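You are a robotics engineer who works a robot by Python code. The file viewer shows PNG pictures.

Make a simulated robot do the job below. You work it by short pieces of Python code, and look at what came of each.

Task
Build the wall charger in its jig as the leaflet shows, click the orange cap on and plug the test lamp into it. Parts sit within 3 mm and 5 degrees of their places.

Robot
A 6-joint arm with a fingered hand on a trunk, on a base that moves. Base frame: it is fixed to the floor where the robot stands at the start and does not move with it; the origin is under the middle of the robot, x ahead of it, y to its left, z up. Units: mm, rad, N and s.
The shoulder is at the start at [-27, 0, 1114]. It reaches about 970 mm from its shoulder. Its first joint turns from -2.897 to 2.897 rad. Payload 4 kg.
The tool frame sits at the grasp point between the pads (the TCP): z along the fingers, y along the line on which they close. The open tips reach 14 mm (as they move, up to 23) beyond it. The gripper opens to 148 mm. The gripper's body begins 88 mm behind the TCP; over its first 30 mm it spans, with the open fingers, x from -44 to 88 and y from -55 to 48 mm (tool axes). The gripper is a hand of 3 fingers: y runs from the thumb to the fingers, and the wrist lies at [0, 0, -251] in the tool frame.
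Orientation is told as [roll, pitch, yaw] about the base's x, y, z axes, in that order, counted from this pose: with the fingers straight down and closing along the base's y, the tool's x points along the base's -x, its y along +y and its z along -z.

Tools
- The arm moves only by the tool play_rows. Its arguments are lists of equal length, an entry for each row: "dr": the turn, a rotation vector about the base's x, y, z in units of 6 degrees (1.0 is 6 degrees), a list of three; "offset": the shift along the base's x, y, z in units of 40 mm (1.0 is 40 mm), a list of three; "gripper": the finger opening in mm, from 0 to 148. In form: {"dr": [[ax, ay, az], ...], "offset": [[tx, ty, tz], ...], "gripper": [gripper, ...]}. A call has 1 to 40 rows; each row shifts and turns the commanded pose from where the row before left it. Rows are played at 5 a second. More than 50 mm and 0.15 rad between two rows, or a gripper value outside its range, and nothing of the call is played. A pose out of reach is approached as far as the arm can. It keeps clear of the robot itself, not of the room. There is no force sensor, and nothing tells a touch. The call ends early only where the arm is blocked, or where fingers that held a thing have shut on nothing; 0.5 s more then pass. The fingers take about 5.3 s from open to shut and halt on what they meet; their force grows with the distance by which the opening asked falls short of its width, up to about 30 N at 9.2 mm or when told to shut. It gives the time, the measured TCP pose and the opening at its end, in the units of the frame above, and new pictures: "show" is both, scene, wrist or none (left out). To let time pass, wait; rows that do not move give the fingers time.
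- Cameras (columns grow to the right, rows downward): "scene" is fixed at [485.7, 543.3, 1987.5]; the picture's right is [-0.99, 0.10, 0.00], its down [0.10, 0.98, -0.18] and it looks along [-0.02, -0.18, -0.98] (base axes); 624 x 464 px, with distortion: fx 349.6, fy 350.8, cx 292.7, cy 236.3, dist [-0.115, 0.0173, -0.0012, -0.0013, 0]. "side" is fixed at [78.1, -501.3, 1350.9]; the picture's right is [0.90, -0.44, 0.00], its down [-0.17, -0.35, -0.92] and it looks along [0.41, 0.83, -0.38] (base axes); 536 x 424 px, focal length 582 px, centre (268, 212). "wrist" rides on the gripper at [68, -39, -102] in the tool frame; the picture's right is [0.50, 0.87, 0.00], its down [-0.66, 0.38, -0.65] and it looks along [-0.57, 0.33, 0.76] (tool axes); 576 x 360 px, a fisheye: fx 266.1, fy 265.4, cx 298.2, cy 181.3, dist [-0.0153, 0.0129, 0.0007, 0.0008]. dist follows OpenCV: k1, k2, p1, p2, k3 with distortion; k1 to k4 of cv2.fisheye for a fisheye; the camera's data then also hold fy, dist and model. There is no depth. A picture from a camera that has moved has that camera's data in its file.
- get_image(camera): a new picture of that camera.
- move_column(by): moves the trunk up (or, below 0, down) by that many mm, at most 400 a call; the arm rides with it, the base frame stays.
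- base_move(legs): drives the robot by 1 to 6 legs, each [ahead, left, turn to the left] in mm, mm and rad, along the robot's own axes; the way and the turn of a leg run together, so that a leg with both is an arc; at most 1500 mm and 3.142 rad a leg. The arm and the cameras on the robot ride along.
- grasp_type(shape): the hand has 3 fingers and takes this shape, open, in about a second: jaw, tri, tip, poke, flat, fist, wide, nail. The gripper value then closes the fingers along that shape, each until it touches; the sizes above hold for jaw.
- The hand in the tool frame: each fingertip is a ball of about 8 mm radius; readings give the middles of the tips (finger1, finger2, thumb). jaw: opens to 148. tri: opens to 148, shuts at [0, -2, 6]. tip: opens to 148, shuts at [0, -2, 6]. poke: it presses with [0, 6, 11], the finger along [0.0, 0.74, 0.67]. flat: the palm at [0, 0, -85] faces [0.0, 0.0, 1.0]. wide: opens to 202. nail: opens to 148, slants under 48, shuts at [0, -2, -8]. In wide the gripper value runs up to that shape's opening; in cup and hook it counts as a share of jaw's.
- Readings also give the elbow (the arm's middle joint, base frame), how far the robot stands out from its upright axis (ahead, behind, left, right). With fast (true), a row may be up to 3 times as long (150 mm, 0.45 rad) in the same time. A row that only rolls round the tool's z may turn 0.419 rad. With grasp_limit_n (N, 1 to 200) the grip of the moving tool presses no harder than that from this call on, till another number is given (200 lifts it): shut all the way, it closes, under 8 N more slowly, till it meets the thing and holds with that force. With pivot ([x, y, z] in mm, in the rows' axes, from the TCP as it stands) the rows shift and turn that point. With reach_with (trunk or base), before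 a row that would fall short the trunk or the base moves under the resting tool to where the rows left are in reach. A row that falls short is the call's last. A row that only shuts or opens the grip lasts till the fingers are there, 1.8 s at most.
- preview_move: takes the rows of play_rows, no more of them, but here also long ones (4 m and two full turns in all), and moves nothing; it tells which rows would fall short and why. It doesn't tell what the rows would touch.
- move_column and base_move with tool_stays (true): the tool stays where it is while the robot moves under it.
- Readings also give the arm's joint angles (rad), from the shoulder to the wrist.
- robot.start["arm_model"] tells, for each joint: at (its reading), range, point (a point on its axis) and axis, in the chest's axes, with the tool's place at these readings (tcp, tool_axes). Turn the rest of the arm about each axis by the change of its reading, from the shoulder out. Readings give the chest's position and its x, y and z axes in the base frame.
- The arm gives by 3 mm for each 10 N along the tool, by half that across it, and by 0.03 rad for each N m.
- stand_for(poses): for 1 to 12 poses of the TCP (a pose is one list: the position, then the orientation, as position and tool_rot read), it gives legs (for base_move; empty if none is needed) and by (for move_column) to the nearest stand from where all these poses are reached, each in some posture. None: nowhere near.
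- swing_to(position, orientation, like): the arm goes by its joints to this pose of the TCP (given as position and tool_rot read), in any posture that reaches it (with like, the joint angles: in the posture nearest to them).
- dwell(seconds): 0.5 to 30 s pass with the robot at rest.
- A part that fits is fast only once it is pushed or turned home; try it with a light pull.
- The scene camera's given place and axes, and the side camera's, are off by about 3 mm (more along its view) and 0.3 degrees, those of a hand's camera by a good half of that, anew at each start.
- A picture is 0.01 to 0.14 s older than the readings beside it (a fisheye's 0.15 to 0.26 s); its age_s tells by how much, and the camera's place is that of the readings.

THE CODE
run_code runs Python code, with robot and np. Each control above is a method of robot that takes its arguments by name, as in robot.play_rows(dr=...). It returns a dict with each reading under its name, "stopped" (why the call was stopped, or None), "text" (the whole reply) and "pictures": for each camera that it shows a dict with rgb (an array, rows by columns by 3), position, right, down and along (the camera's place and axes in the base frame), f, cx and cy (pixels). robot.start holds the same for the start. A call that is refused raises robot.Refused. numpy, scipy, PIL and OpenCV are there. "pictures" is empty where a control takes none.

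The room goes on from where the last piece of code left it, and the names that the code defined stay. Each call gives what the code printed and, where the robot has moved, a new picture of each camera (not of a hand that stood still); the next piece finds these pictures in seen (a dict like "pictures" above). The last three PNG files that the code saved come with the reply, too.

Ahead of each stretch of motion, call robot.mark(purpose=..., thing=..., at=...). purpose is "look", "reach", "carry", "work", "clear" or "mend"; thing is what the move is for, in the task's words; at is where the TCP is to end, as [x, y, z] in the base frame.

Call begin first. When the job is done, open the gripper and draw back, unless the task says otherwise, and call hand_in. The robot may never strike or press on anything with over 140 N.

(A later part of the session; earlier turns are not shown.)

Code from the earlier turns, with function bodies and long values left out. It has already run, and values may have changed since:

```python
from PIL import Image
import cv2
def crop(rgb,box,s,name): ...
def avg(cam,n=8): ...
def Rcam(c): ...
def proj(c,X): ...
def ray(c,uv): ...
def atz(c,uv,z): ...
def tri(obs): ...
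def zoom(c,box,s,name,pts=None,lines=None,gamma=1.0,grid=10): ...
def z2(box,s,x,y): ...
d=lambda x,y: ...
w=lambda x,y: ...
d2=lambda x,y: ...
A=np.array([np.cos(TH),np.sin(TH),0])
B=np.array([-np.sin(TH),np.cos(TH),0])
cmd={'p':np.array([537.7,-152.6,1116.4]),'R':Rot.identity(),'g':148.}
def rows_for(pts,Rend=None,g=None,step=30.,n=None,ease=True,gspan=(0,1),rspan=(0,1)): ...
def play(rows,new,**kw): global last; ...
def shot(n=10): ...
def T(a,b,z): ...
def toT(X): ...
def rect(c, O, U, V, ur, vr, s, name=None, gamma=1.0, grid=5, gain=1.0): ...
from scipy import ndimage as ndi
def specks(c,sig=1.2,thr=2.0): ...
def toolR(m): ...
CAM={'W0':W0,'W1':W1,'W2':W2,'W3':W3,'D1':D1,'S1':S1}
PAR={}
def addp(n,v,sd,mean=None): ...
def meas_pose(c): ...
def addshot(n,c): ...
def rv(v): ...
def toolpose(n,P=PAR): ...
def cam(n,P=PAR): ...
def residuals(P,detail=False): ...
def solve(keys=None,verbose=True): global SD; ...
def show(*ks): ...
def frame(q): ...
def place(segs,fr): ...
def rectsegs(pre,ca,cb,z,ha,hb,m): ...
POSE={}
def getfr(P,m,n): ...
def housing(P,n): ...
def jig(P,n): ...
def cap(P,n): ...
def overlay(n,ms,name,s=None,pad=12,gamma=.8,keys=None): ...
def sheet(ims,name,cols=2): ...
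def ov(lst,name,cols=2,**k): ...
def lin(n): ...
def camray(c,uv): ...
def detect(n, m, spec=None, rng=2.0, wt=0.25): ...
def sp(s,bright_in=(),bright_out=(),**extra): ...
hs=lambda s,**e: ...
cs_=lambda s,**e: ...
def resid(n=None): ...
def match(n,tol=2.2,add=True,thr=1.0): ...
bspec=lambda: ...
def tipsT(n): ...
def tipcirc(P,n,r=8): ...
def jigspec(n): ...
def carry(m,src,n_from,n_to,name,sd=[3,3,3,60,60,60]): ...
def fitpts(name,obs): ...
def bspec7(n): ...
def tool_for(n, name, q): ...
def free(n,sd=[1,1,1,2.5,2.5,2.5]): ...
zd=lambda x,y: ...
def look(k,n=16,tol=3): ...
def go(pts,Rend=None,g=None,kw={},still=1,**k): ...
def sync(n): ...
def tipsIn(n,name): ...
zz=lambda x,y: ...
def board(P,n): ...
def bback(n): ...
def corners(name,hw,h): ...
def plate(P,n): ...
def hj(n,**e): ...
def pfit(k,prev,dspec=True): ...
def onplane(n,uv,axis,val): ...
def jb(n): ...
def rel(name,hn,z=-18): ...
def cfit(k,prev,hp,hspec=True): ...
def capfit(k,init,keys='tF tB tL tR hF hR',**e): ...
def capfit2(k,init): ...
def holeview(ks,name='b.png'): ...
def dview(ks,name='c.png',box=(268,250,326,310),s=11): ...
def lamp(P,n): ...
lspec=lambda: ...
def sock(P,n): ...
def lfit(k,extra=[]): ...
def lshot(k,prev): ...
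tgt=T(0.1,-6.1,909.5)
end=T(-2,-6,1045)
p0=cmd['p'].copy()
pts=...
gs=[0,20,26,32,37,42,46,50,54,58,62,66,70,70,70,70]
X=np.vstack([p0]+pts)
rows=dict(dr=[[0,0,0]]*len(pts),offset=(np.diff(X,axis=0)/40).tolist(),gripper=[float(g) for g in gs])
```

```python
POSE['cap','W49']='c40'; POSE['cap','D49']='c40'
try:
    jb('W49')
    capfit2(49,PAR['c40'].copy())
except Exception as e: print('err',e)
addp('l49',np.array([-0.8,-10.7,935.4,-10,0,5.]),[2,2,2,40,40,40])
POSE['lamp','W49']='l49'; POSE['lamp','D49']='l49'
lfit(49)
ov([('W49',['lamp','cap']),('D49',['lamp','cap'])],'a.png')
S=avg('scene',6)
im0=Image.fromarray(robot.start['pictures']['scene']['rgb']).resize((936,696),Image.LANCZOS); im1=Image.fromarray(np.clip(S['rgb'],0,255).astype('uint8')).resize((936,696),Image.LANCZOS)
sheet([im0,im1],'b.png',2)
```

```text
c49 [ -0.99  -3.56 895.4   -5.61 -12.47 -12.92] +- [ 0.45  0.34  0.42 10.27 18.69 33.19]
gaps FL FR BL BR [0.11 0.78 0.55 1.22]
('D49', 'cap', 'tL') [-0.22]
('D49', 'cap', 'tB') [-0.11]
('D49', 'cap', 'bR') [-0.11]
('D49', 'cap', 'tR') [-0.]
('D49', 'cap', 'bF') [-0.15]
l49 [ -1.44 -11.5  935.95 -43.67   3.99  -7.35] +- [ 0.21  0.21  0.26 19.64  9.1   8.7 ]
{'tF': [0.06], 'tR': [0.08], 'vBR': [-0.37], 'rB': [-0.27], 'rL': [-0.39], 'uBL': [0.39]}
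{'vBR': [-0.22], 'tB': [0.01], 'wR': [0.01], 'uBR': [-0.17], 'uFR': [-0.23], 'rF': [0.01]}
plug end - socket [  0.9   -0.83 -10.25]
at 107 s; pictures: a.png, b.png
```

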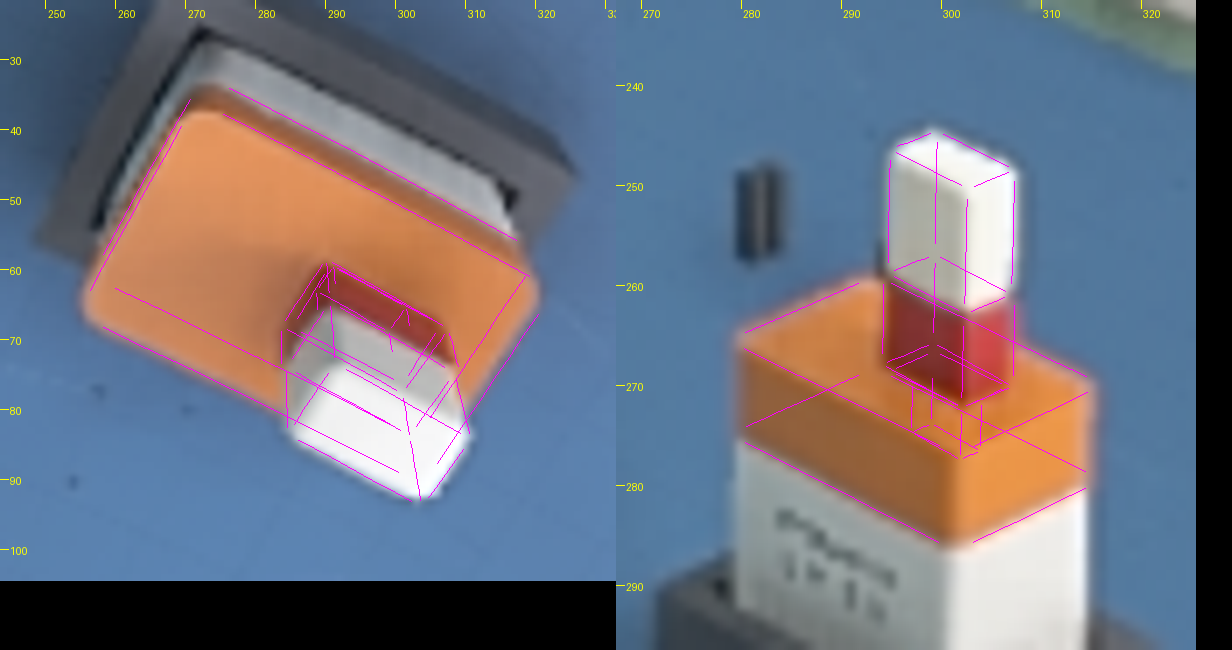

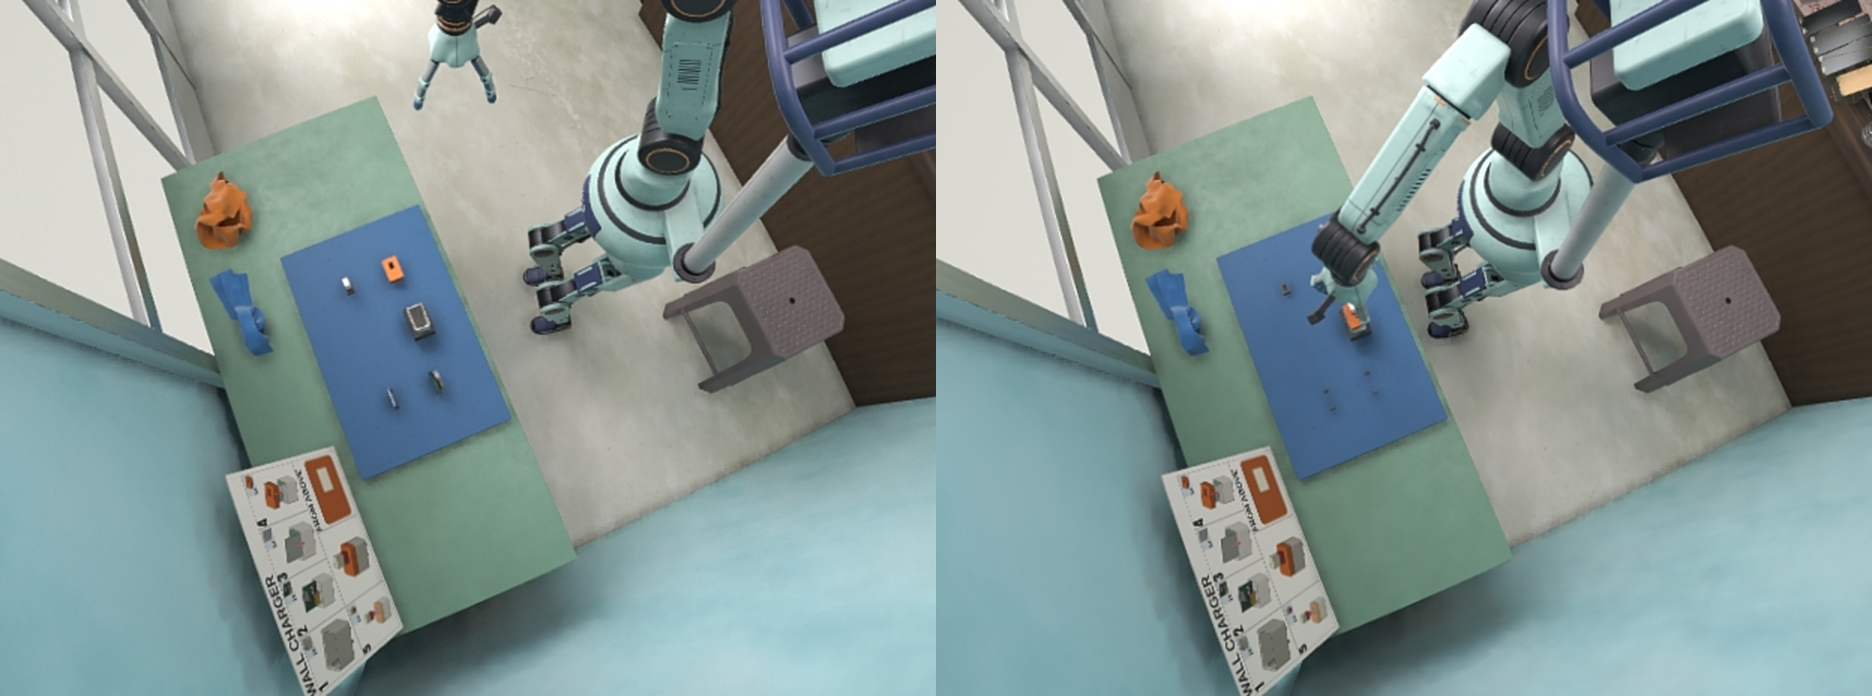

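```python
def rect(n,z,ca,cb,ha,hb,s=16):
    c=cam(n); aa=np.arange(ca+ha,ca-ha,-1/s); bb=np.arange(cb+hb,cb-hb,-1/s)
    AA,BB=np.meshgrid(aa,bb,indexing='ij'); X=T(0,0,z)+AA[...,None]*A+BB[...,None]*B
    q=proj(c,X.reshape(-1,3)).reshape(*AA.shape,2).astype(np.float32)
    return cv2.remap(np.asarray(CAM[n]['rgb'],np.float32),q[...,0],q[...,1],cv2.INTER_CUBIC),aa,bb
def edge_a(I,aa,bb,a0,b0,b1,w,sg,r=2.):
    G=ndi.gaussian_filter(I@np.array(w,float),(6,10),order=(1,0))*sg
    ia=np.where(np.abs(aa-a0)<r)[0]; ib=np.where((bb>b0)&(bb<b1))[0]
    e=aa[ia][G[np.ix_(ia,ib)].argmax(0)]; k=np.polyfit(bb[ib],e,1); return round(e.mean(),2),round(-np.degrees(k[0]),2)
I1,aa,bb=rect('W49',895.2,-1,-3,24,34); I2,_,_=rect('W49',935,-1,-3,24,34); I3,_,_=rect('W49',912.7,-1,-3,24,34)
print('cap front',edge_a(I1,aa,bb,-18,0,20,[1,0,0],-1),'cap back',edge_a(I1,aa,bb,15.5,-25,20,[1,0,0],1,1.5))
print('lamp top front',edge_a(I2,aa,bb,-6.5,-17.5,-4.5,[1,1,0],-1),'top back',edge_a(I2,aa,bb,3.5,-17.5,-4.5,[1,1,1],1))
print('white/red back',edge_a(I3,aa,bb,4,-17.5,-4.5,[0,1,1],1),'red foot back',edge_a(I1,aa,bb,4.5,-17.5,-4.5,[1,1,0],-1))
sheet([Image.fromarray(np.clip(i,0,255).astype('uint8')) for i in (I1,I2)],'a.png',2)
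```

```text
cap front (np.float64(-18.08), np.float64(-0.05)) cap back (np.float64(16.26), np.float64(0.25))
lamp top front (np.float64(-7.07), np.float64(-1.69)) top back (np.float64(4.28), np.float64(0.33))
white/red back (np.float64(3.8), np.float64(0.44)) red foot back (np.float64(4.18), np.float64(-0.1))
at 107 s; pictures: none, as the robot has not moved
```

Request:
hand_in()

```text
Handed in.
```

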